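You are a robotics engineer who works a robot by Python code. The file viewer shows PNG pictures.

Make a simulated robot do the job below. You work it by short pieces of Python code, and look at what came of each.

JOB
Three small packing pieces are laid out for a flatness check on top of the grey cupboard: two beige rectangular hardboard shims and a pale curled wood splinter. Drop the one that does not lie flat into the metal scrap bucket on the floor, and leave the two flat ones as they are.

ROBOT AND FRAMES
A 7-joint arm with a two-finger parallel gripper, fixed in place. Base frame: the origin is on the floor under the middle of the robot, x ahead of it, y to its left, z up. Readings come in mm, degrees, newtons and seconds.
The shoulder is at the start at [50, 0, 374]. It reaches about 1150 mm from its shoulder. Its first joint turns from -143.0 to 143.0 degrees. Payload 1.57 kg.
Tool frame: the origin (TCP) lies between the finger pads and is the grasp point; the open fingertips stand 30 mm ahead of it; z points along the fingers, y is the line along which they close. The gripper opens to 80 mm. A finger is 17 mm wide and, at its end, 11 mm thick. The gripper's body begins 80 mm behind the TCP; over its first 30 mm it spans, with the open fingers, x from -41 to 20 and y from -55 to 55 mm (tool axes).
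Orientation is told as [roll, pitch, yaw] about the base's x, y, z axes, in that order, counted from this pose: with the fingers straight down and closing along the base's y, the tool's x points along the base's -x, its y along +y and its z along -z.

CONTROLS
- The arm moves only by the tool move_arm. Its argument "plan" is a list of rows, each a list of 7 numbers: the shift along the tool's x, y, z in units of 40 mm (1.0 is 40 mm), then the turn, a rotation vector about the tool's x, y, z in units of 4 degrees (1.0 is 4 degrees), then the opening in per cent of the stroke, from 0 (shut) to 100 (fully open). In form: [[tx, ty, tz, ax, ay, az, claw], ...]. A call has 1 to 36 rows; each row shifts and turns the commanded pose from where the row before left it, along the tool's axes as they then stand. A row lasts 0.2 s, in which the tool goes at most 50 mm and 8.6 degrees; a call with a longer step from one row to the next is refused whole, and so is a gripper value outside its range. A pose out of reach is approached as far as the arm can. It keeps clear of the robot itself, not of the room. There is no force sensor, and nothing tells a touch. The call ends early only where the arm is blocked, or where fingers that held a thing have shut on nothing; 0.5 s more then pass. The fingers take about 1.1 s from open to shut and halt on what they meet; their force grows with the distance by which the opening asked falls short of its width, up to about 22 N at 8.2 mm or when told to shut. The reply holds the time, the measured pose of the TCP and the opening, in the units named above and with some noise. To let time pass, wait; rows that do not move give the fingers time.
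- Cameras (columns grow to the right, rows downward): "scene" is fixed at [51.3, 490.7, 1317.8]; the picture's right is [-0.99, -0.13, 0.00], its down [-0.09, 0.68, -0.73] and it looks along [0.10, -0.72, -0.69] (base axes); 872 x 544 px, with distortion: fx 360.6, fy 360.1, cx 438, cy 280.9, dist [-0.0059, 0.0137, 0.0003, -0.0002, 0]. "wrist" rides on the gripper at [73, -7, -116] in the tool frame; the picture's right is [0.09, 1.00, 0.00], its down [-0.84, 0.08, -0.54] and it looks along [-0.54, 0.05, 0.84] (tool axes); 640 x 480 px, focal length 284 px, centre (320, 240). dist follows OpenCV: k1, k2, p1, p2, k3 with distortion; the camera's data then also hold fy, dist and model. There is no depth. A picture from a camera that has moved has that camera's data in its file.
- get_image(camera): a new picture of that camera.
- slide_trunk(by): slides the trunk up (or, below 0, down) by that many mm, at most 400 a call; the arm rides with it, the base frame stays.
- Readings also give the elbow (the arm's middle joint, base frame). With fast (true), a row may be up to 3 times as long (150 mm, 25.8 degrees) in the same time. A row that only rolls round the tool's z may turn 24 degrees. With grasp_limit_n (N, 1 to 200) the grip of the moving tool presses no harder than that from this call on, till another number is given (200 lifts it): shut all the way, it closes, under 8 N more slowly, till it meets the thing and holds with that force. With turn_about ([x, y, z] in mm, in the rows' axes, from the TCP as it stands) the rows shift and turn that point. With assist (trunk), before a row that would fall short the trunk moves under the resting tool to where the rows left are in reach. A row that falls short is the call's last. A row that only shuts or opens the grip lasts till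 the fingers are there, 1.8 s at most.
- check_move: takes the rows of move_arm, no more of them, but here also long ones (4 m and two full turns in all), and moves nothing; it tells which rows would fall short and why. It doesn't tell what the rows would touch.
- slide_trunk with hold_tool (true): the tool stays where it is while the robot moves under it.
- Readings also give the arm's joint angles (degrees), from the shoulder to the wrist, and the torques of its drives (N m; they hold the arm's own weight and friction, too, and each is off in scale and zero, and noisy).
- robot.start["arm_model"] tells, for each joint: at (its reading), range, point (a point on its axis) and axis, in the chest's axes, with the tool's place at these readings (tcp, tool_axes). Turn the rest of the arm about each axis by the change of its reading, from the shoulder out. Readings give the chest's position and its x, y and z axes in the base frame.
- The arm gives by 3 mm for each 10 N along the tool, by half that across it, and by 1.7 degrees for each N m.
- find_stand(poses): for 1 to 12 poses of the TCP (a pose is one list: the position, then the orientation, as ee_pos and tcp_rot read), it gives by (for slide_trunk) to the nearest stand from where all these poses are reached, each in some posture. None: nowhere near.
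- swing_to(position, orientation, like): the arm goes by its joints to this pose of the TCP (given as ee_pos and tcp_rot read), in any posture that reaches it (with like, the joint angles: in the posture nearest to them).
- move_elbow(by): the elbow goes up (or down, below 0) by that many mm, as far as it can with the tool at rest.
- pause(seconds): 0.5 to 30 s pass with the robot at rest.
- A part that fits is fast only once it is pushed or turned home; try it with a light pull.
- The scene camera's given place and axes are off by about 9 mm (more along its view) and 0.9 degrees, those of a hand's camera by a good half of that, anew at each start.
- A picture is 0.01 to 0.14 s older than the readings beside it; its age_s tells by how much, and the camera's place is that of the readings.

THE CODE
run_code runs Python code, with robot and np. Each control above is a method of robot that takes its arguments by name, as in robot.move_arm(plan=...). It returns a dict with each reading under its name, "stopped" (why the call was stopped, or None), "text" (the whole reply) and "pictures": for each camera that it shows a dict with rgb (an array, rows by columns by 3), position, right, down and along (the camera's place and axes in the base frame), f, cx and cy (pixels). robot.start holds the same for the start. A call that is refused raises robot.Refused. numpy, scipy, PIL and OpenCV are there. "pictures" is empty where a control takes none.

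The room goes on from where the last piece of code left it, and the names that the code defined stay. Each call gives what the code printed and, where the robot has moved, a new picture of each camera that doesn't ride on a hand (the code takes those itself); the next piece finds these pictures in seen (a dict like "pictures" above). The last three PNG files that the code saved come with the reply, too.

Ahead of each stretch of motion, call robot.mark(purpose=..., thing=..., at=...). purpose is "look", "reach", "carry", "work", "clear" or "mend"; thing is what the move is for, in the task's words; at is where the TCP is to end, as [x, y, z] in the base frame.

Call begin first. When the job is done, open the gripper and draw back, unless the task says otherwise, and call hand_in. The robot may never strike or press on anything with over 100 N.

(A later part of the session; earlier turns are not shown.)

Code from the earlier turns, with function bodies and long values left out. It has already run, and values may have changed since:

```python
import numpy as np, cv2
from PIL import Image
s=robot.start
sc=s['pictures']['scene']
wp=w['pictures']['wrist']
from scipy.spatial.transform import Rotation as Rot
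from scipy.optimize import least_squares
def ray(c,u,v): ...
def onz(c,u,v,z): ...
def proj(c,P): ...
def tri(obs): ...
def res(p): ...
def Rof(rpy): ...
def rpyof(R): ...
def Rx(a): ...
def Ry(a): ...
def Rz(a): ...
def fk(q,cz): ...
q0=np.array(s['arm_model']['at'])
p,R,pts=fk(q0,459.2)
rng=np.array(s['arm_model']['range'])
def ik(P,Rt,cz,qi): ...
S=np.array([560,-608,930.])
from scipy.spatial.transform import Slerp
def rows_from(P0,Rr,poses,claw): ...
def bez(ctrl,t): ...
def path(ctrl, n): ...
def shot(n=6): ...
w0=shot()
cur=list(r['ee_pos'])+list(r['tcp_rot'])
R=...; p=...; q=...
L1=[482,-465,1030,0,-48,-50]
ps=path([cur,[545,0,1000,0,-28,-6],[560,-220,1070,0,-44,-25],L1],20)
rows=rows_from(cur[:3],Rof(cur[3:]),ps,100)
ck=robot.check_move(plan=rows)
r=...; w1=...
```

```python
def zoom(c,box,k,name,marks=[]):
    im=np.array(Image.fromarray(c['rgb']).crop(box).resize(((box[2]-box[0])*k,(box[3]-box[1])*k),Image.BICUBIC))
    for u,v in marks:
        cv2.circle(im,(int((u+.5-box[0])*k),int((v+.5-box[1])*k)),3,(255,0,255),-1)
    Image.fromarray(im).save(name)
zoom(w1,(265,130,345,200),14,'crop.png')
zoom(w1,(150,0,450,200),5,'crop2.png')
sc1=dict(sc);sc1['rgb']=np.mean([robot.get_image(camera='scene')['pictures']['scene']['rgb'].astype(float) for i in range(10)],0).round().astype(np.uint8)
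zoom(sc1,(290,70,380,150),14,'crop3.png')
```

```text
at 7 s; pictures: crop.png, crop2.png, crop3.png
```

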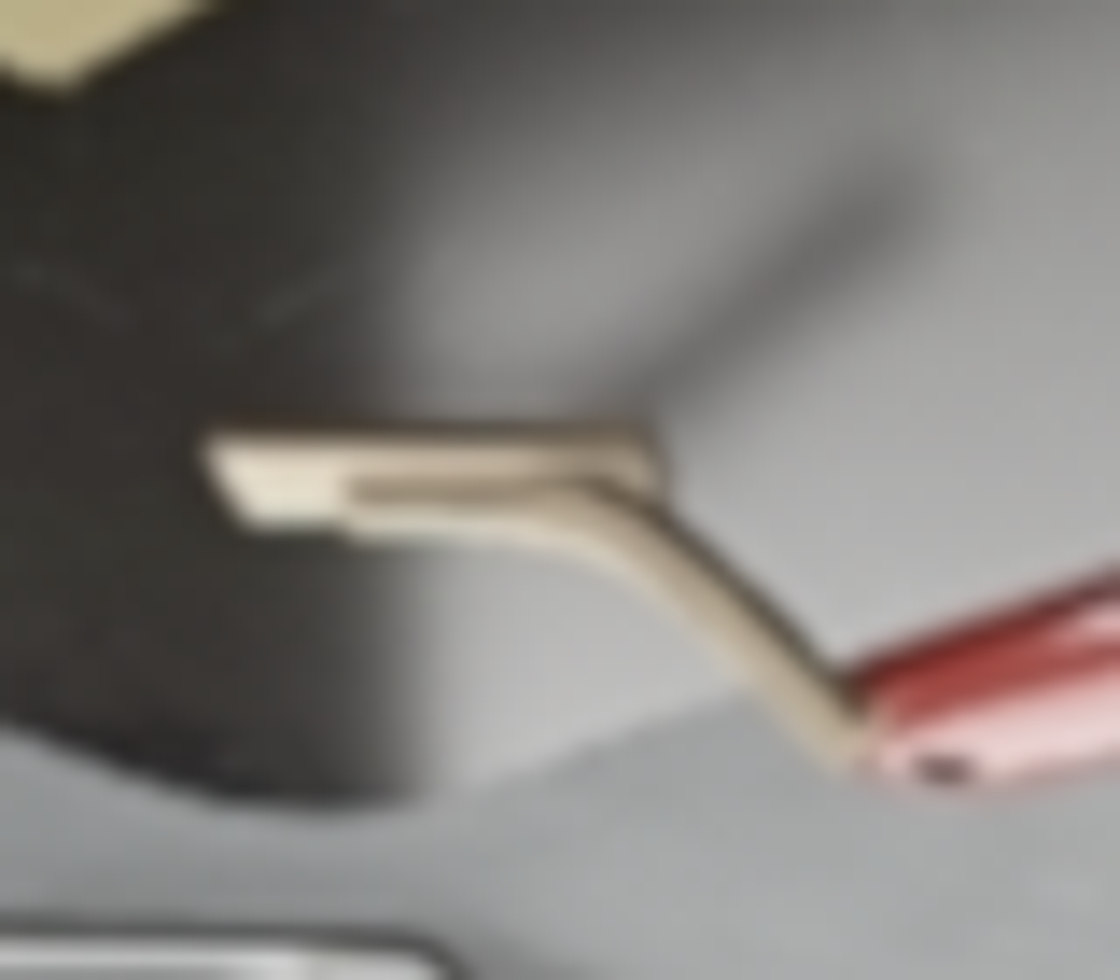

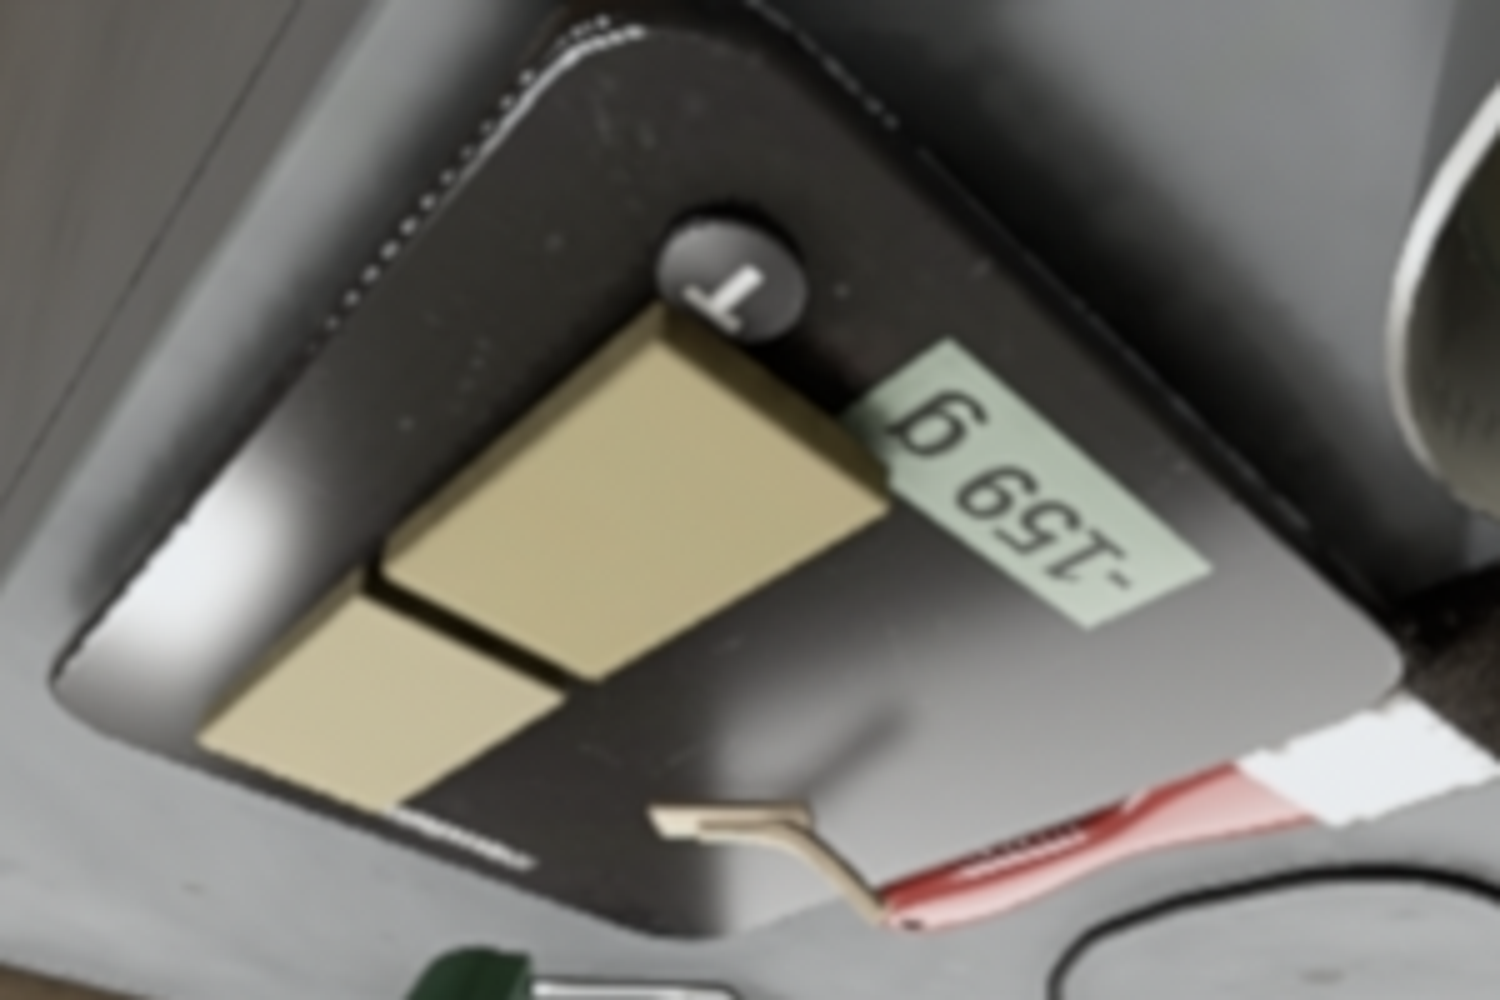

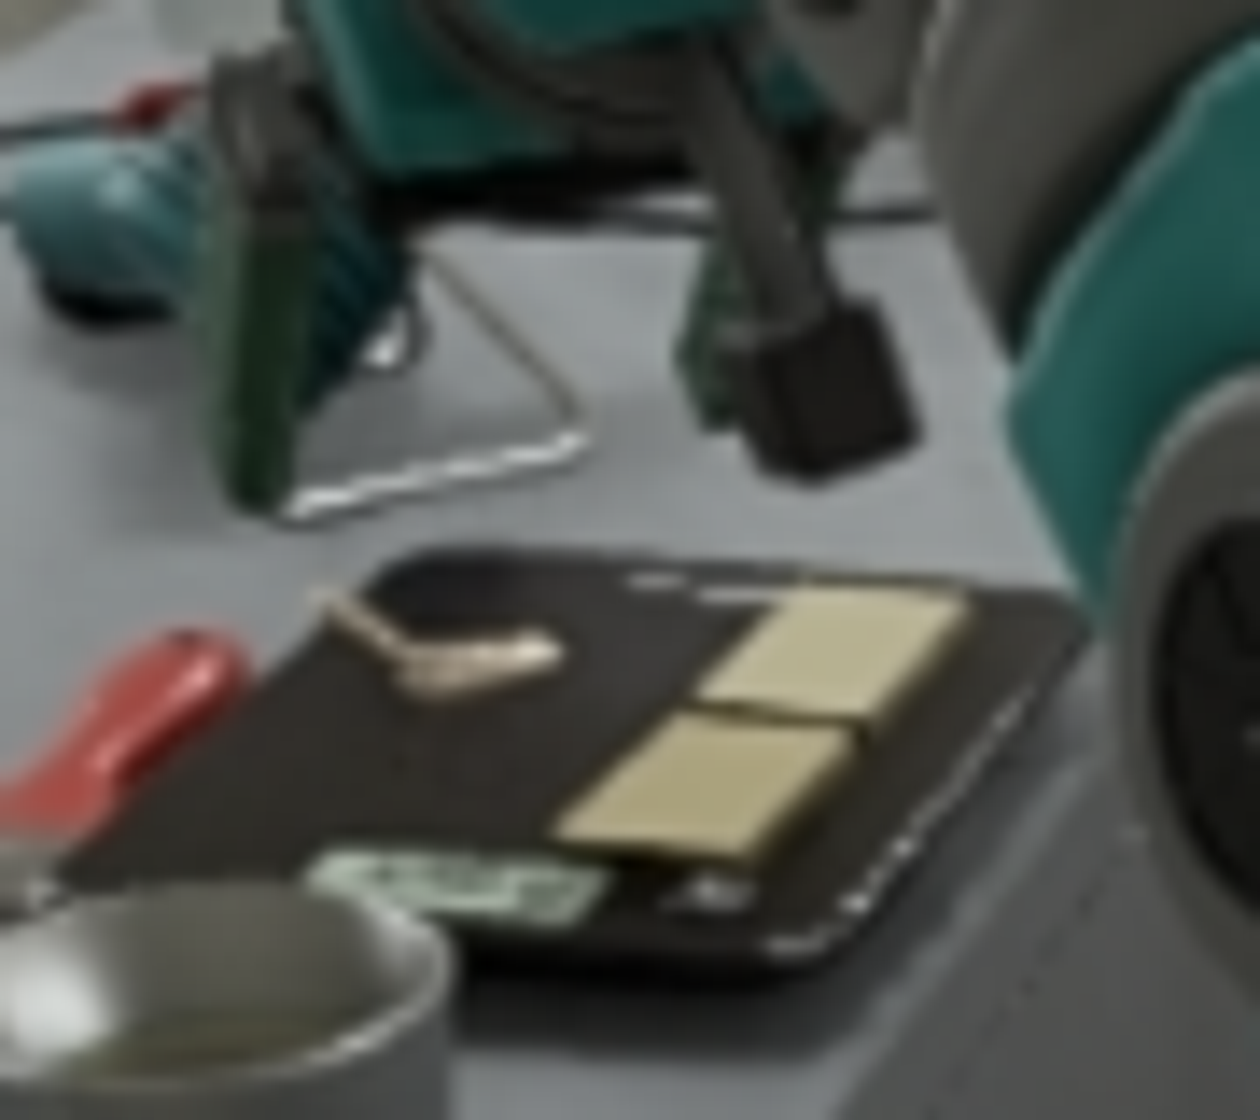

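```python
def pose(n=8):
    rs=[robot.get_image(camera='wrist') for i in range(n)]
    return rs
print(robot.get_image(camera='wrist').keys())
P1=np.array(r['ee_pos']);R1=Rof(r['tcp_rot'])
print('cam in tool',R1.T@(w1['position']-P1))
tips=np.array([[x,y,30] for y in(-51,-40,40,51) for x in(-8.5,8.5)])
extra=np.array([[20,-55,-80],[20,55,-80],[73,-7,-116]])
zoom(w1,(200,175,440,255),6,'crop.png',proj(w1,P1+tips@R1.T))
zoom(sc1,(290,70,380,150),14,'crop3.png',proj(sc1,P1+np.r_[tips,extra]@R1.T))
fw=[(657,340),(889,508),(594,683),(384,571),(364,595),(567,697),(375,815),(197,741),(949,337),(1089,630)]
fs=[(752,843),(552,831),(683,711),(855,727),(865,708),(695,694),(800,587),(970,597),(572,925),(322,853)]
fw=[(150+x/5-.5,y/5-.5) for x,y in fw];fs=[(290+x/14-.5,70+y/14-.5) for x,y in fs]
for a,b in zip(fw,fs): print(*tri([(w1,*a),(sc1,*b)]))
sw=[(200,432),(645,430),(668,500),(245,528),(855,750)]
sw=[(265+x/14-.5,130+y/14-.5) for x,y in sw]
for z in(915,920,925,930):print(z,[onz(w1,*a,z) for a in sw])
print('tip',tri([(w1,*sw[4]),(sc1,290+320/14-.5,70+597/14-.5)]))
```

```text
dict_keys(['stopped', 'text', 'taken', 'pictures'])
cam in tool [  74.8   -8.1 -117.9]
[ 453.5 -484.4  938.6] [array([-7.1, -5.6]), array([-1.6, -0.5])]
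[ 491.7 -484.   939.1] [array([-1.7, -2.6]), array([-0.6, -0.4])]
[ 484.7 -540.4  943.8] [array([-3.3, -3.6]), array([-1.1, -0.7])]
[ 455.9 -556.1  934.6] [array([-6.3, -2.1]), array([-1.5,  0. ])]
[ 455.5 -561.8  936.4] [array([-6.6, -1.9]), array([-1.6,  0.1])]
[ 482.9 -544.3  945.8] [array([-3.1, -3.2]), array([-1. , -0.6])]
[ 489.2 -626.2  939.3] [array([-3.6, -1.7]), array([-1.2, -0.2])]
[ 470.  -679.5  917.4] [array([-4.3,  1.3]), array([-1.1,  0.9])]
[ 486.1 -470.6  926.1] [array([-2.7, -3.7]), array([-0.8, -0.5])]
[ 544.6 -492.9  928.1] [array([-0.3, -0.7]), array([-0.1, -0.2])]
915 [array([ 554.1, -624.8,  915. ]), array([ 576.6, -595.7,  915. ]), array([ 586.6, -604. ,  915. ]), array([ 567.7, -637.3,  915. ]), array([ 635.9, -631.7,  915. ])]
920 [array([ 548.1, -615.5,  920. ]), array([ 569.7, -587.4,  920. ]), array([ 579.4, -595.5,  920. ]), array([ 561.2, -627.6,  920. ]), array([ 626.9, -622.2,  920. ])]
925 [array([ 542. , -606.2,  925. ]), array([ 562.9, -579.2,  925. ]), array([ 572.1, -586.9,  925. ]), array([ 554.6, -617.8,  925. ]), array([ 617.9, -612.7,  925. ])]
930 [array([ 535.9, -596.9,  930. ]), array([ 556., -571.,  930.]), array([ 564.9, -578.4,  930. ]), array([ 548.1, -608.1,  930. ]), array([ 608.9, -603.1,  930. ])]
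tip (array([ 561.1, -552.4,  956.9]), [array([0. , 0.4]), array([0.1, 0.1])])
at 7 s; pictures: crop.png, crop3.png
```

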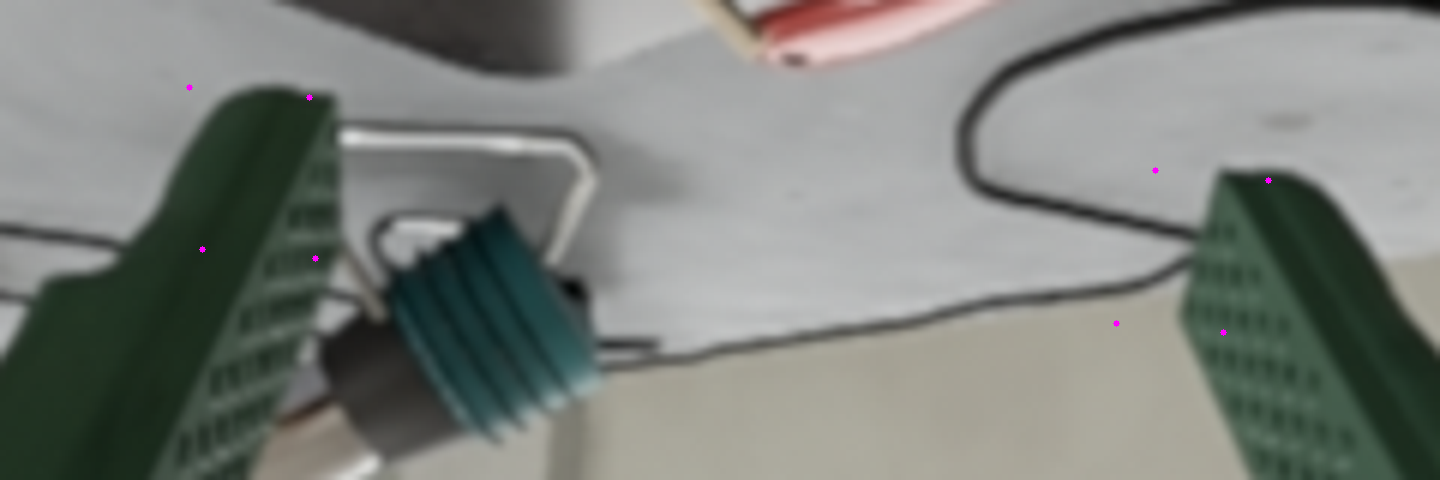

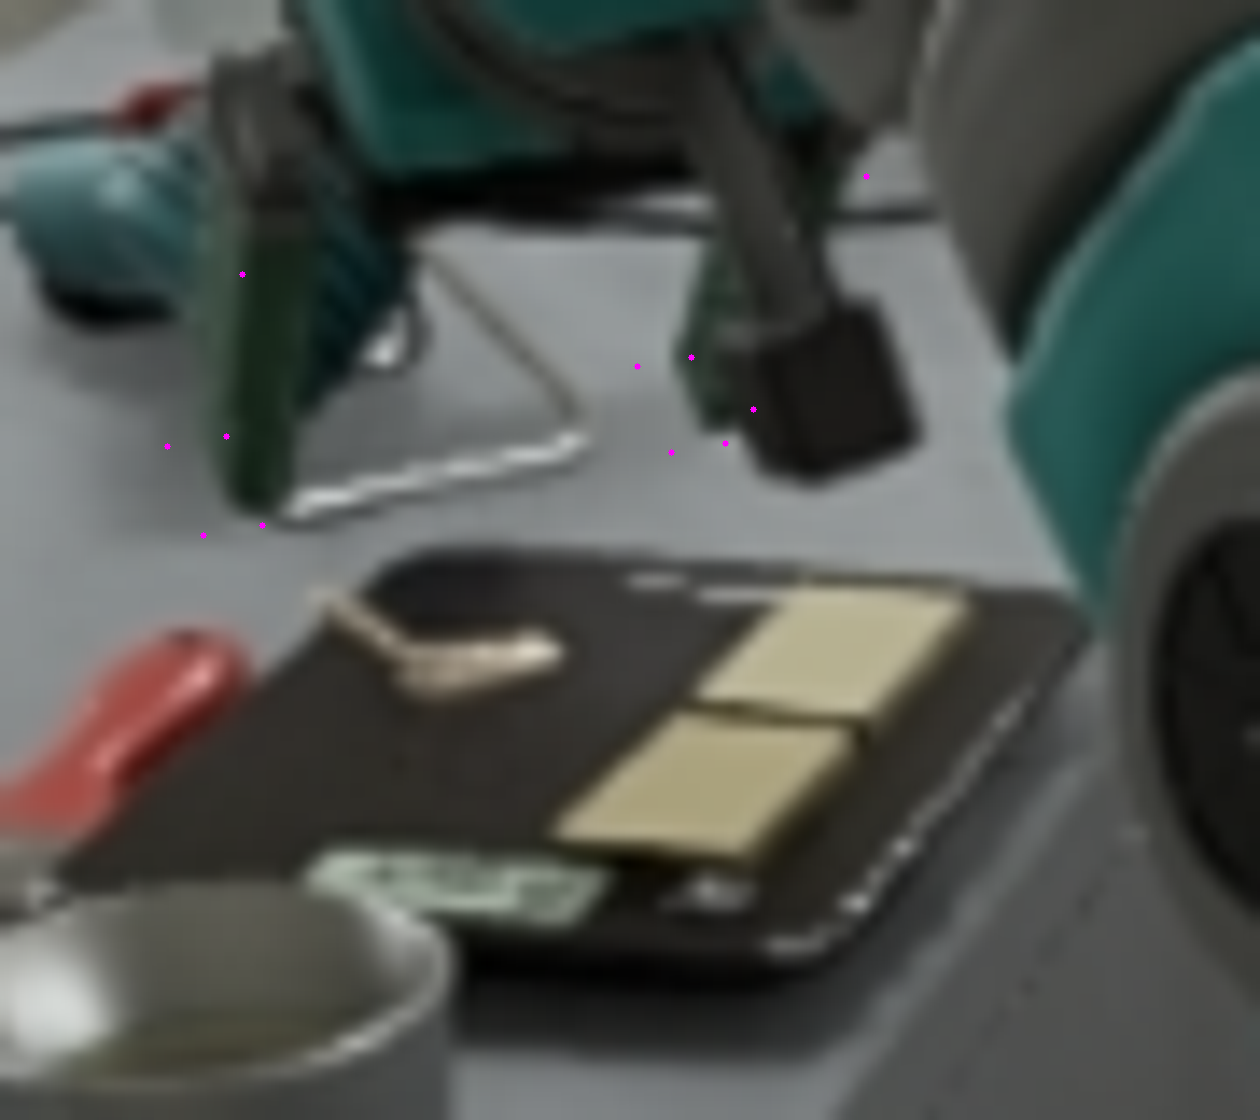

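```python
cs=[robot.get_image(camera='wrist')['pictures']['wrist'] for i in range(5)]
for c in cs: print(c['position'],np.round(c['along']*1000,1))
g=dict(w0);g['rgb']=(255*(w0['rgb']/255.)**0.6).astype(np.uint8)
zoom(g,(110,175,280,375),6,'crop.png')
zoom(g,(385,185,555,385),6,'crop2.png')
g=dict(w1);g['rgb']=(255*(w1['rgb']/255.)**0.7).astype(np.uint8)
zoom(g,(60,170,620,480),3,'crop3.png')
```

```text
[ 385.5 -366.5 1054.1] [ 672.6 -721.3 -165. ]
[ 385.5 -366.5 1054.1] [ 672.6 -721.3 -165. ]
[ 385.5 -366.5 1054.1] [ 672.6 -721.3 -165. ]
[ 385.5 -366.5 1054.1] [ 672.6 -721.3 -165. ]
[ 385.5 -366.5 1054.1] [ 672.6 -721.3 -165. ]
at 7 s; pictures: crop.png, crop2.png, crop3.png
```

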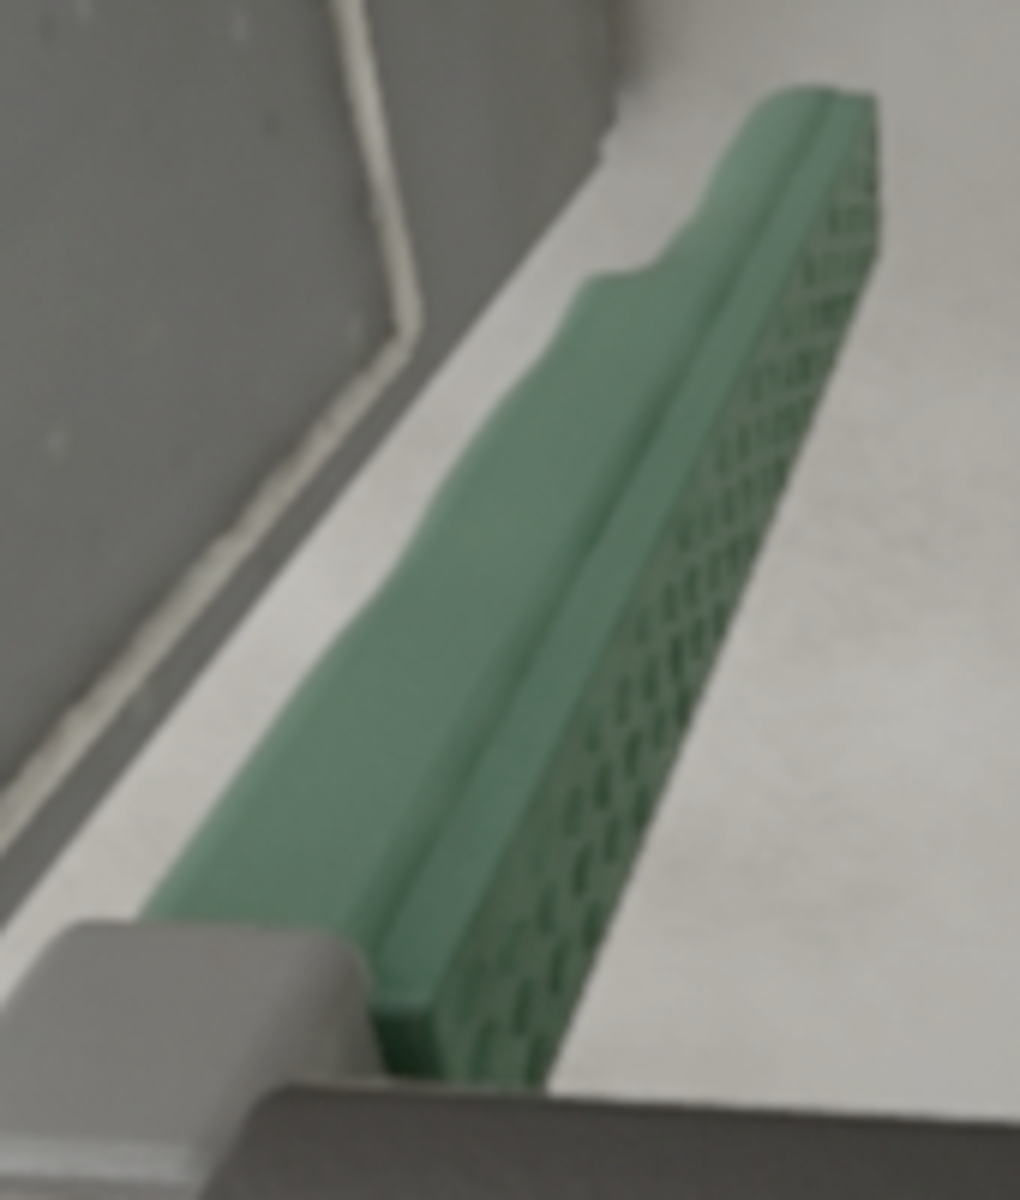

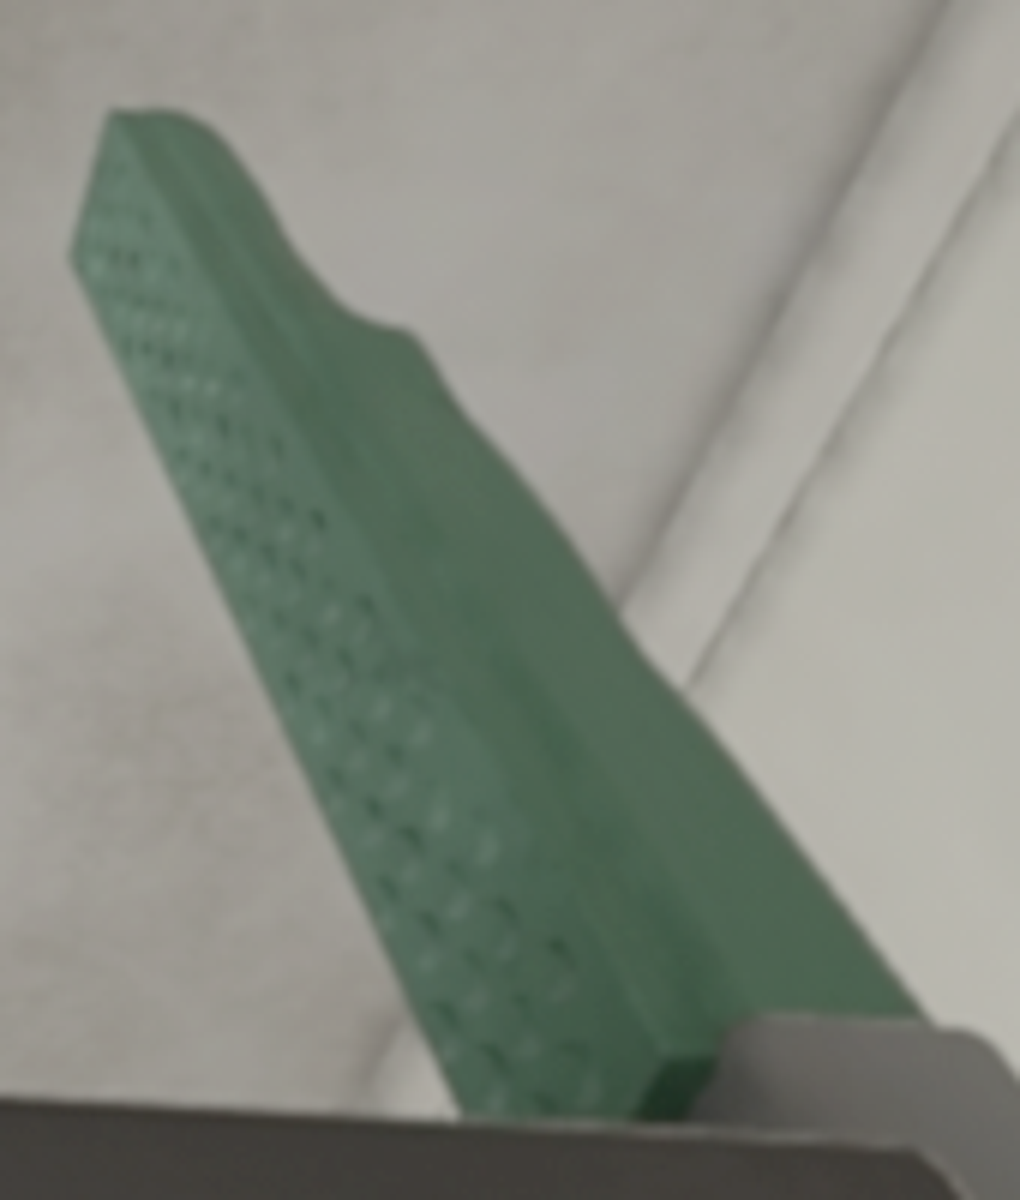

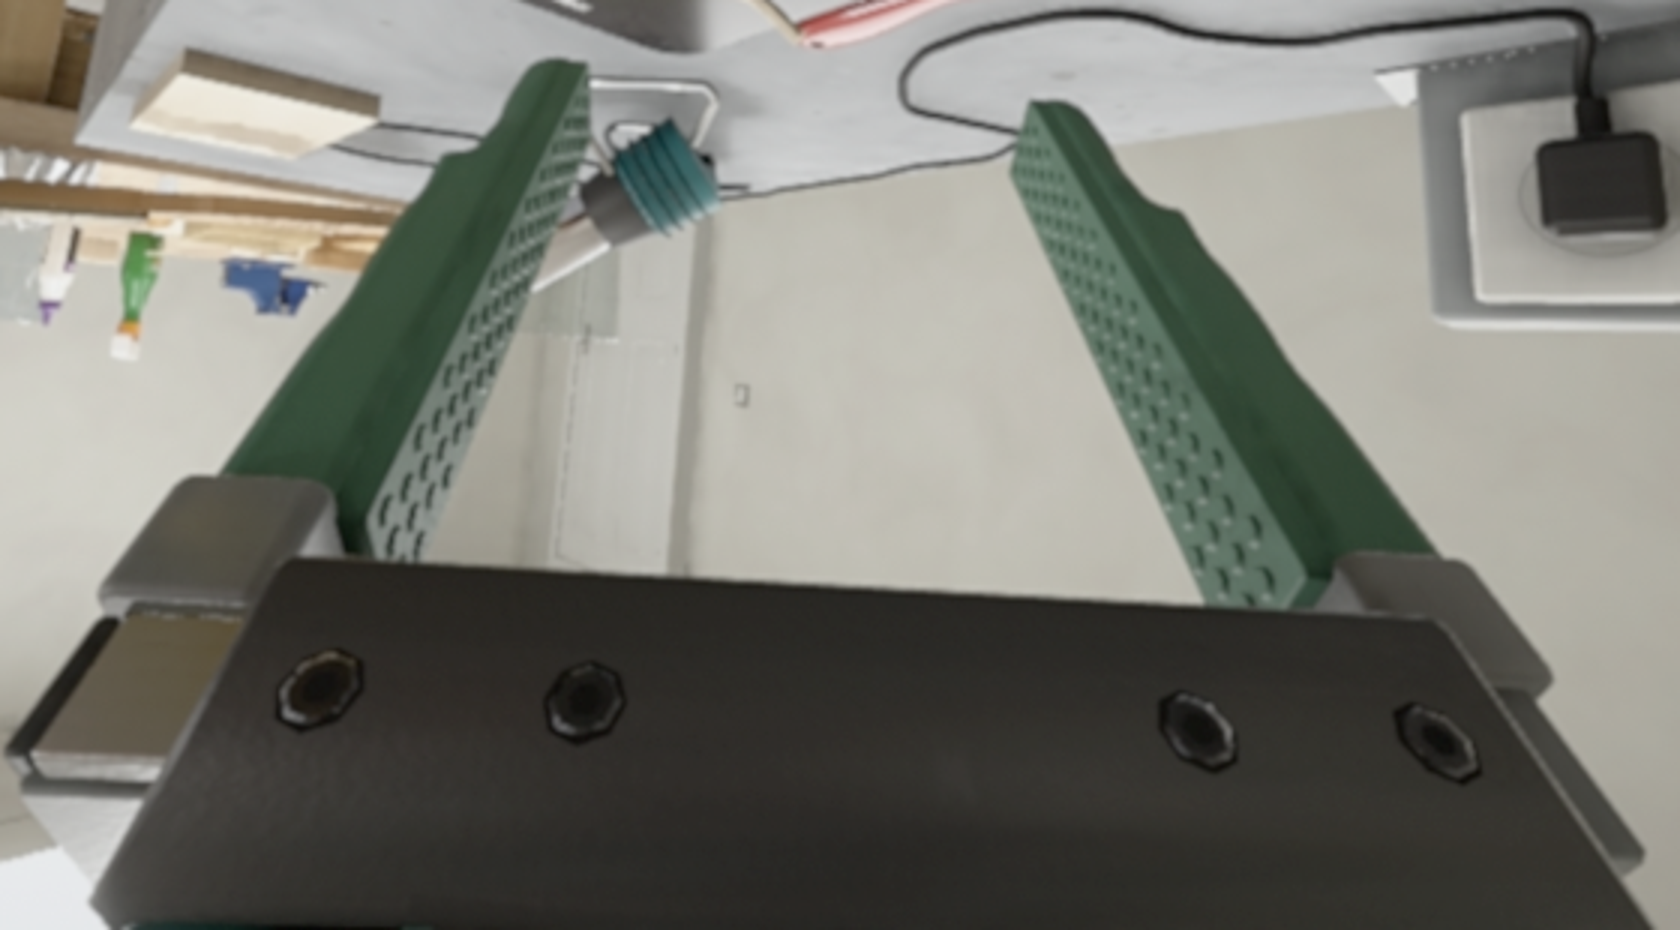

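```python
def Rc(c):
    M=np.array([c['right'],c['down'],c['along']]).T
    U,_,V=np.linalg.svd(M);return U@V
Rs=Rof(s['tcp_rot']);Rm=Rs.T@Rc(wp);tm=Rs.T@(wp['position']-s['ee_pos'])
print(tm,np.round(Rm.T*1000))
def toolpose(c):
    R=Rc(c)@Rm.T;return c['position']-R@tm,R
for c in(w0,w1):
    P,R=toolpose(c);print(P,rpyof(R))
def corr(c,d):
    R=Rc(c);o=dict(c);o['position']=c['position']+R@d[:3]
    R=R@Rot.from_rotvec(d[3:],degrees=True).as_matrix()
    o['right'],o['down'],o['along']=R.T;return o
camT=dict(position=tm,right=Rm[:,0],down=Rm[:,1],along=Rm[:,2],f=wp['f'],cx=320,cy=240)
cv=lambda box,k,l:np.array([(box[0]+x/k-.5,box[1]+y/k-.5) for x,y in l])
FL=cv((110,175),6,[(876,95),(883,250),(432,1010),(548,1085)])
FR=cv((385,185),6,[(111,107),(69,257),(664,1057),(462,1110)])
SCW=cv((60,170),3,[(319,689),(585,702),(1198,730),(1437,742)])
def fres(d,g):
    h,wd,zt,zr,z1,z2,sx,sz,s1,s2=g
    c=corr(camT,d)
    a=proj(c,[[wd,-h,zt],[-wd,-h,zt],[wd,-h,zr],[-wd,-h,z1]])-FL
    b=proj(c,[[wd,h,zt],[-wd,h,zt],[wd,h,zr],[-wd,h,z2]])-FR
    e=proj(c,[[sx,-s1,sz],[sx,-s2,sz],[sx,s2,sz],[sx,s1,sz]])-SCW
    return np.r_[a.ravel()/.5,b.ravel()/.5,e.ravel()/.7,(h-40)/.5,(wd-8)/1,(zt-30)/1,(sx-20)/2,d[:3]/[3,3,6],d[3:]/.45]
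g0=np.array([40,8,30,-60,-50,-50,20,-88,40,22.])
q=least_squares(lambda x:fres(x[:6],x[6:]),np.r_[np.zeros(6),g0]);print(np.round(q.x,2).tolist(),q.fun)
print(np.sqrt(np.diag(np.linalg.inv(q.jac.T@q.jac))))
dw=q.x[:6];g0=q.x[6:]
```

```text
[  73.6   -8.1 -115.4] [[  91.  996.   -0.]
 [-838.   77. -540.]
 [-538.   50.  841.]]
[534.4  41.9 850.8] [-0.2  0.1  0.1]
[ 478.6 -464.5 1031.3] [  0.1 -47.9 -49.9]
[-3.71, 1.39, 4.22, 0.24, 0.04, 0.09, 40.13, 7.86, 29.98, -66.98, -59.32, -59.35, 18.81, -86.3, 33.12, 18.17] [ 0.4 -0.3 -0.2  0.  -0.2  0.2  0.   0.  -0.   0.3  0.6 -0.2 -0.1 -0.2
 -0.3  0.1  0.1  0.2 -0.1 -0.1 -0.1  0.1  0.2 -0.3  0.3 -0.1 -0.  -0.6
 -1.2  0.5  0.7  0.5  0.1  0.2]
[0.3 0.7 2.  0.2 0.1 0.1 0.5 0.1 1.  1.5 1.5 1.5 0.6 1.7 0.6 0.3]
at 7 s; pictures: none, as the robot has not moved
```

```python
tm=np.array([73.1,-7.2,-115.9]);camT['position']=tm
q=least_squares(lambda x:fres(x[:6],x[6:]),np.r_[np.zeros(6),g0]);dw=q.x[:6];g0=q.x[6:];print(dw,g0)
P1,R1=toolpose(w1);P1=(P1+r['ee_pos'])/2
Ps=np.array(s['ee_pos'])
# fingertip corners in the scene pictures
st=[(P1+R1@[8,-40,30],cv((290,70),14,[(705,432)])[0]),(P1+R1@[-8,-40,30],cv((290,70),14,[(673,352)])[0]),(P1+R1@[8,40,30],cv((290,70),14,[(290,507)])[0])]
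def res(x):
    ds=x[:6];zs,th=x[6:8];XY=x[8:].reshape(-1,2)
    cs=corr(sc1,ds);cw=corr(w1,dw)
    Pp=np.c_[XY,[zs+th]*8+[zs]*2]
    o=[(proj(cw,Pp)-fw).ravel()/.7,(proj(cs,Pp)-fs).ravel()/.5,ds[:3]/[6,6,10],ds[3:]/.7]
    for P,uv in st:o.append((proj(cs,P)[0]-uv)/.6)
    o.append((proj(cw,[*XY[0],zs])[0]-cv((150,0),5,[(660,298)])[0])/.7)
    return np.concatenate(o)
x0=np.r_[np.zeros(6),925,6,np.ravel([onz(w1,*a,930)[:2] for a in fw])]
q=least_squares(res,x0,loss='soft_l1');print(q.x,q.fun);print(np.sqrt(np.diag(np.linalg.inv(q.jac.T@q.jac)))[:8])
ds=q.x[:6];zs=q.x[6]
cw=corr(w1,dw);cs=corr(sc1,ds)
print([onz(cw,*a,zs) for a in sw]);print(tri([(cw,*sw[4]),(cs,290+320/14-.5,70+597/14-.5)]))
print('reflection',cv((265,130),14,[(915,175)]))
def f(P): return np.r_[proj(cw,P)[0]-sw[4],(proj(cw,[P[0],P[1],2*zs-P[2]])[0]-cv((265,130),14,[(915,175)])[0])/2]
qq=least_squares(f,[580,-570,950]);print(qq.x,qq.fun)
```

```text
[-4.6  0.7  4.3  0.2  0.   0.1] [ 40.1   7.9  29.9 -67.1 -59.4 -59.4  18.8 -86.4  33.1  18.2]
[  -1.7    1.1    2.8   -0.    -0.2   -0.2  918.     6.3  466.6 -505.
  507.2 -505.6  506.1 -578.5  465.7 -575.9  466.5 -584.8  505.8 -586.7
  505.8 -663.6  466.3 -659.9  495.  -483.2  557.4 -508.7] [-0.4  0.5 -0.1  0.1 -0.3 -0.1  0.  -0.  -0.   0.1 -0.2  0.1  0.4 -0.2
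  0.  -0.2  0.2  0.   0.3  0.2 -1.4  1.1 -0.1  1.2 -0.8  0.2  0.1 -0.1
  0.   0.5 -0.5  0.7  0.8 -1.1 -0.1 -0.6  0.6 -1.4  1.1 -0.2 -0.3  0.2
  0.3 -0.  -0.2 -0.3 -0.2  0.  -0.2 -0.1  0.4 -0.3  0.1 -0.5]
[5.4 5.3 8.3 0.3 0.3 0.4 2.3 0.8]
[array([ 548.6, -622.9,  918. ]), array([ 570.6, -594.8,  918. ]), array([ 580.2, -602.7,  918. ]), array([ 561.7, -634.9,  918. ]), array([ 627.7, -629.3,  918. ])]
(array([ 583.2, -582.2,  943.1]), [array([0., 0.]), array([0., 0.])])
reflection [[329.9 142. ]]
[ 585.4 -584.   941.9] [ 0.3  0.  -0.6 -0. ]
at 7 s; pictures: none, as the robot has not moved
```

```python
A=onz(cw,*sw[0],zs);B=onz(cw,*sw[1],zs)
a=(B-A)/np.linalg.norm(B-A);n2=np.array([a[1],-a[0],0]);up=np.array([0,0,1.])
tip=np.array([584.3,-583,942.5]);print('tip off front edge',(tip-A)@n2,(tip-A)@a)
def onpl(c,uv,P,n):
    o,d=ray(c,*uv);return o+d*((P-o)@n)/(d@n)
for nm,l,off in(('front edge',[(350,490),(590,485),(660,525),(750,615),(850,715)],2),('back edge',[(350,540),(520,545),(620,580),(720,670),(830,772)],7)):
    print(nm,[np.array([(p-A)@a,p[2]-zs]) for p in [onpl(cw,uv,A+n2*off,n2) for uv in cv((265,130),14,l)]])
def grasp_R(inc,beta):
    t=a*np.cos(np.radians(inc))+up*np.sin(np.radians(inc));n1=np.cross(n2,t)
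    z=n2*np.cos(np.radians(beta))-t*np.sin(np.radians(beta));y=-n1
    return np.array([np.cross(y,z),y,z]).T,t,n1
def handpts(g):
    return dict(tips=[[x,y,30] for x in(-8.5,8.5) for y in(-g/2-11,g/2+11)],knuckle=[[x,y,5] for x in(-9,9) for y in(-g/2-16,g/2+16)],body=[[x,y,z] for x in(-41,20) for y in(-55,55) for z in(-80,-110)],cam=[[73+x,-9+y,-120+z] for x in(-20,22) for y in(-18,18) for z in(-20,20)])
qn=np.array(r['joint angles'])
for beta in(35,40,45,50):
    Rg,t,n1=grasp_R(43,beta);g=22
    corner=tip-t*14-n1*4.2   # lower pad's leading corner
    Pg=corner-Rg@[8,g/2,30]
    q,e=ik(Pg,Rg,572,qn)
    ck=robot.check_move(plan=rows_from(P1,R1,[(Pg-Rg[:,2]*45+[0,0,4],Rg),(Pg,Rg),(Pg+Rg[:,2]*8,Rg),(Pg-Rg[:,2]*15+[0,0,20],Rg)],27))
    print(beta,Pg,rpyof(Rg),q,round(e,1),{k:round((Pg+np.array(v)@Rg.T)[:,2].min()-zs,1) for k,v in handpts(g).items()},ck['text'])
br=[(431,65),(436,90),(460,106),(495,111),(540,104),(600,78),(445,27),(470,3)]
bs=[(285,142.5),(293,135.5),(308,133),(320,136),(320,141.5),(305,147),(292,147)]
def res(p): return [np.linalg.norm(onz(c,u,v,p[2])[:2]-p[:2])-p[3] for c,l in((cw,br),(cs,bs)) for u,v in l]
print('bowl',least_squares(res,[520,-390,945,48]).x)
```

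```text
tip off front edge 3.596411458657299 53.389969171031105
front edge [array([12.,  4.]), array([31.2,  3.6]), array([37. ,  6.9]), array([44.6, 14.3]), array([52.8, 22.3])]
back edge [array([10.9,  5.9]), array([24.8,  6.3]), array([33.1,  9.2]), array([41.6, 16.7]), array([50.8, 25. ])]
35 [ 570.1 -568.7  954.1] [-61.9 -34.    8.3] [ 38.5   9.8   0.1  12.2 -36.8  14.5 -13.2] 0.0 {'tips': np.float64(3.6), 'knuckle': np.float64(9.4), 'body': np.float64(16.0), 'cam': np.float64(15.6)} every row is in reach
40 [ 572.5 -569.1  955.3] [-59.1 -31.5   3.1] [ 36.9  11.3  -0.1   9.6 -36.7  18.1 -15.2] 0.0 {'tips': np.float64(3.6), 'knuckle': np.float64(10.6), 'body': np.float64(21.7), 'cam': np.float64(24.9)} every row is in reach
45 [ 575.  -569.7  956.3] [-56.6 -28.8  -1.8] [ 35.5  13.2  -0.3   6.1 -36.7  22.1 -18.2] 0.0 {'tips': np.float64(3.6), 'knuckle': np.float64(11.8), 'body': np.float64(27.0), 'cam': np.float64(34.1)} every row is in reach
50 [ 577.4 -570.4  957.1] [-54.5 -26.   -6.4] [ 37.4  16.6  -2.2   0.5 -35.5  27.4 -23.4] 0.0 {'tips': np.float64(3.6), 'knuckle': np.float64(12.8), 'body': np.float64(31.9), 'cam': np.float64(43.1)} would fall short: row 4 (row 4: the arm can't take that pose from this posture; short by 13.0 mm and 0.0 degrees; no clear posture reaches the last pose from here; it does with the tool turned by [-13.0, 2.0, -7.0] degrees about the base axes; with assist the robot looks for a place from which the rows are in reach)
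bowl [ 531.9 -390.9  938.    46.7]
at 7 s; pictures: scene
```

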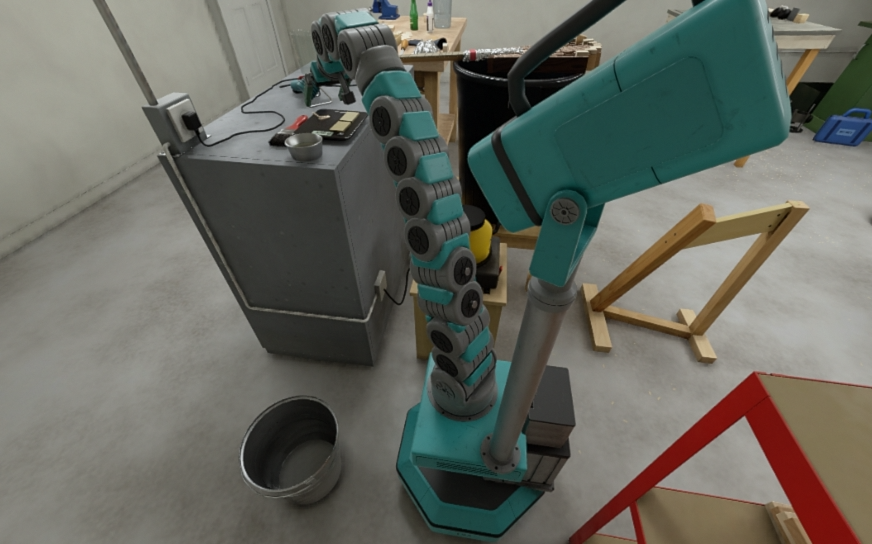

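```python
Rg,t,n1=grasp_R(43.5,43);g=22
Pg=tip-t*14-n1*4.2-Rg@[8,g/2,30]
Ppre=Pg-Rg[:,2]*40+[0,0,3]
def path2(ctrl,Ra,Rb,n):
    sl=Slerp([0,1],Rot.from_matrix([Ra,Rb]));out=[]
    for i in range(1,n+1):
        u=i/n;u=min(1,0.3*u+0.7*(3*u*u-2*u**3))
        out.append((bez(ctrl,u),sl(u).as_matrix()))
    return out
ps=path2([P1,Ppre-Rg[:,2]*35+[-15,0,0],Ppre],R1,Rg,12)
for p,R in ps: print(p,{k:round((p+np.array(v)@R.T)[:,2].min()) for k,v in handpts(60).items()})
rows=rows_from(P1,R1,ps,np.r_[np.linspace(92,27.5,9),[27.5]*3])
ck=robot.check_move(plan=rows);print(ck['text'])
if ck['text'].startswith('every row'):
    robot.mark(purpose='reach',thing='curled wood splinter',at=[round(float(v)) for v in Pg])
    r=robot.move_arm(plan=rows);print(r['text']);print('aim',Ppre,rpyof(Rg))
    w2=shot();P2,R2=toolpose(w2);print(P2,rpyof(R2))
    cw2=corr(w2,dw)
    zoom(w2,(0,0,640,480),2,'wrist.png',proj(cw2,[A,B,tip]))
```

```text
[ 483.5 -469.1 1027.6] {'tips': 1000, 'knuckle': 1016, 'body': 1064, 'cam': 1024}
[ 490.7 -474.1 1023.2] {'tips': 994, 'knuckle': 1009, 'body': 1057, 'cam': 1018}
[ 499.7 -480.5 1017.7] {'tips': 986, 'knuckle': 1001, 'body': 1047, 'cam': 1012}
[ 509.7 -487.9 1011.5] {'tips': 977, 'knuckle': 991, 'body': 1036, 'cam': 1004}
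[ 519.9 -495.8 1005.2] {'tips': 968, 'knuckle': 981, 'body': 1024, 'cam': 997}
[ 529.7 -503.7  999.1] {'tips': 959, 'knuckle': 972, 'body': 1012, 'cam': 990}
[ 538.7 -511.4  993.4] {'tips': 951, 'knuckle': 963, 'body': 1000, 'cam': 984}
[ 546.4 -518.5  988.5] {'tips': 944, 'knuckle': 955, 'body': 990, 'cam': 980}
[ 552.8 -524.7  984.4] {'tips': 938, 'knuckle': 948, 'body': 981, 'cam': 976}
[ 557.7 -529.8  981.2] {'tips': 934, 'knuckle': 943, 'body': 974, 'cam': 973}
[ 561.1 -533.6  979. ] {'tips': 931, 'knuckle': 940, 'body': 968, 'cam': 971}
[ 563.  -535.9  977.7] {'tips': 930, 'knuckle': 937, 'body': 965, 'cam': 970}
every row is in reach
t: 9.7
ee_pos: [564.4, -536.3, 979.2]
tcp_rot: [-56.8, -30.5, -0.4]
finger_gap: 22.4
joint angles: [40.1, 10.7, -3.5, 8.4, -31.1, 21.2, -15.6]
joint torques: [0.1, -17.69, 1.11, -3.89, -1.1, -0.73, 0.04]
elbow: [316.9, -172.5, 1034.2]
joints allow a turn about the tool's z of: [190.0, -150.0]
trunk travel left (down, up): [-209.0, 1.0]
chest position: [1.6, 0.3, 572.1]
chest axes: [[1.0, 0.0, -0.0016], [0.0, 1.0, 0.0007], [0.0016, -0.0007, 1.0]]
aim [ 563.  -535.9  977.7] [-57.1 -30.2  -0.1]
[ 564.4 -536.6  978.5] [-56.9 -30.5  -0.2]
at 10 s; pictures: scene, wrist.png
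```

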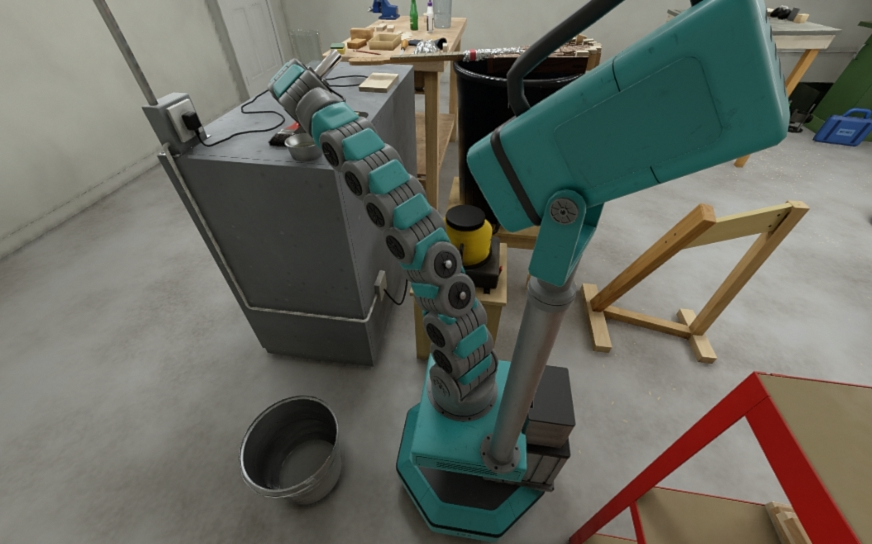

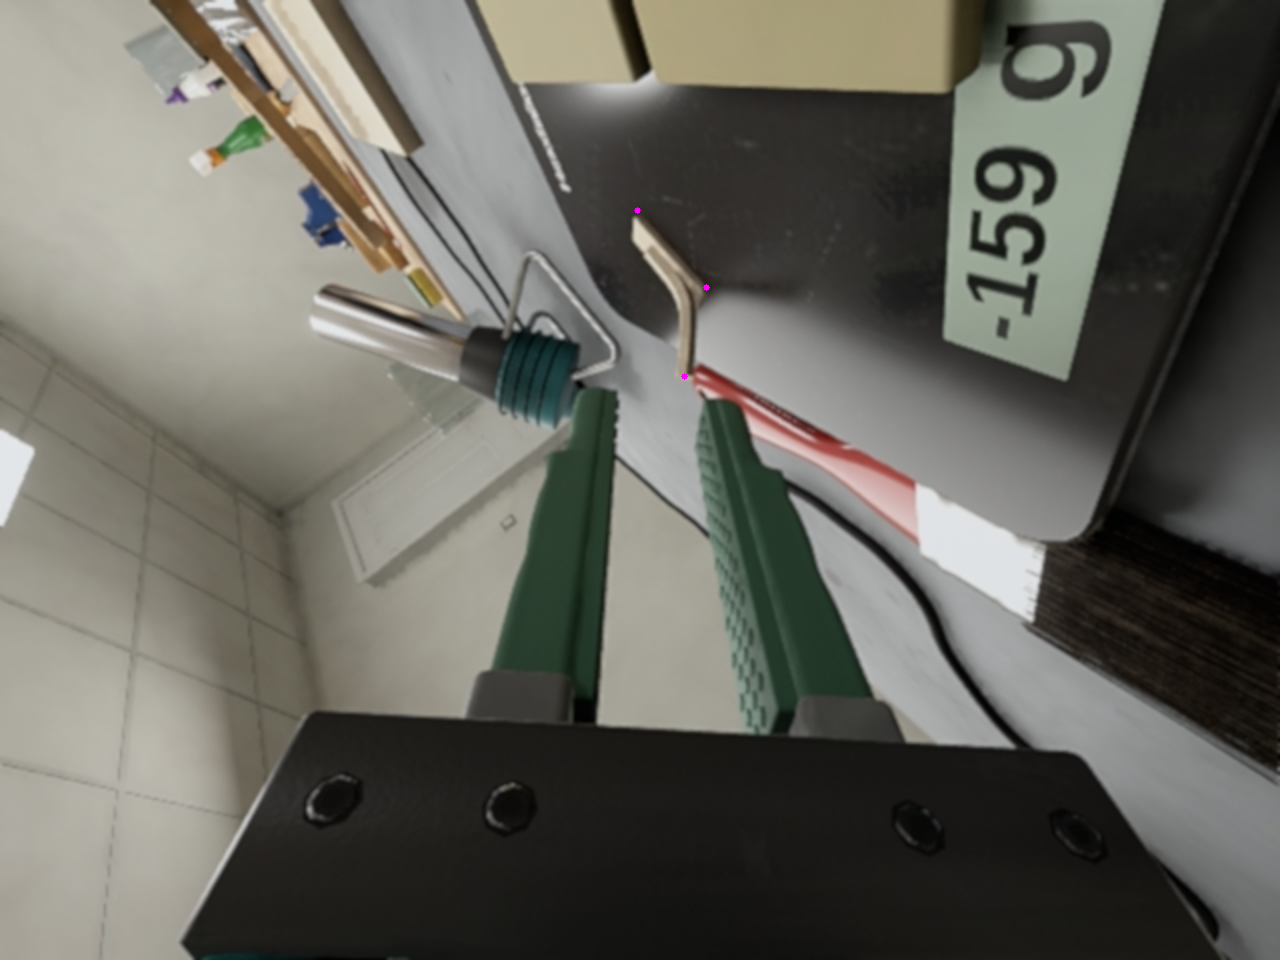

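```python
zoom(w2,(285,95,385,225),9,'crop.png')
zoom(w2,(240,0,600,210),4,'crop2.png')
```

```text
at 10 s; pictures: crop.png, crop2.png
```

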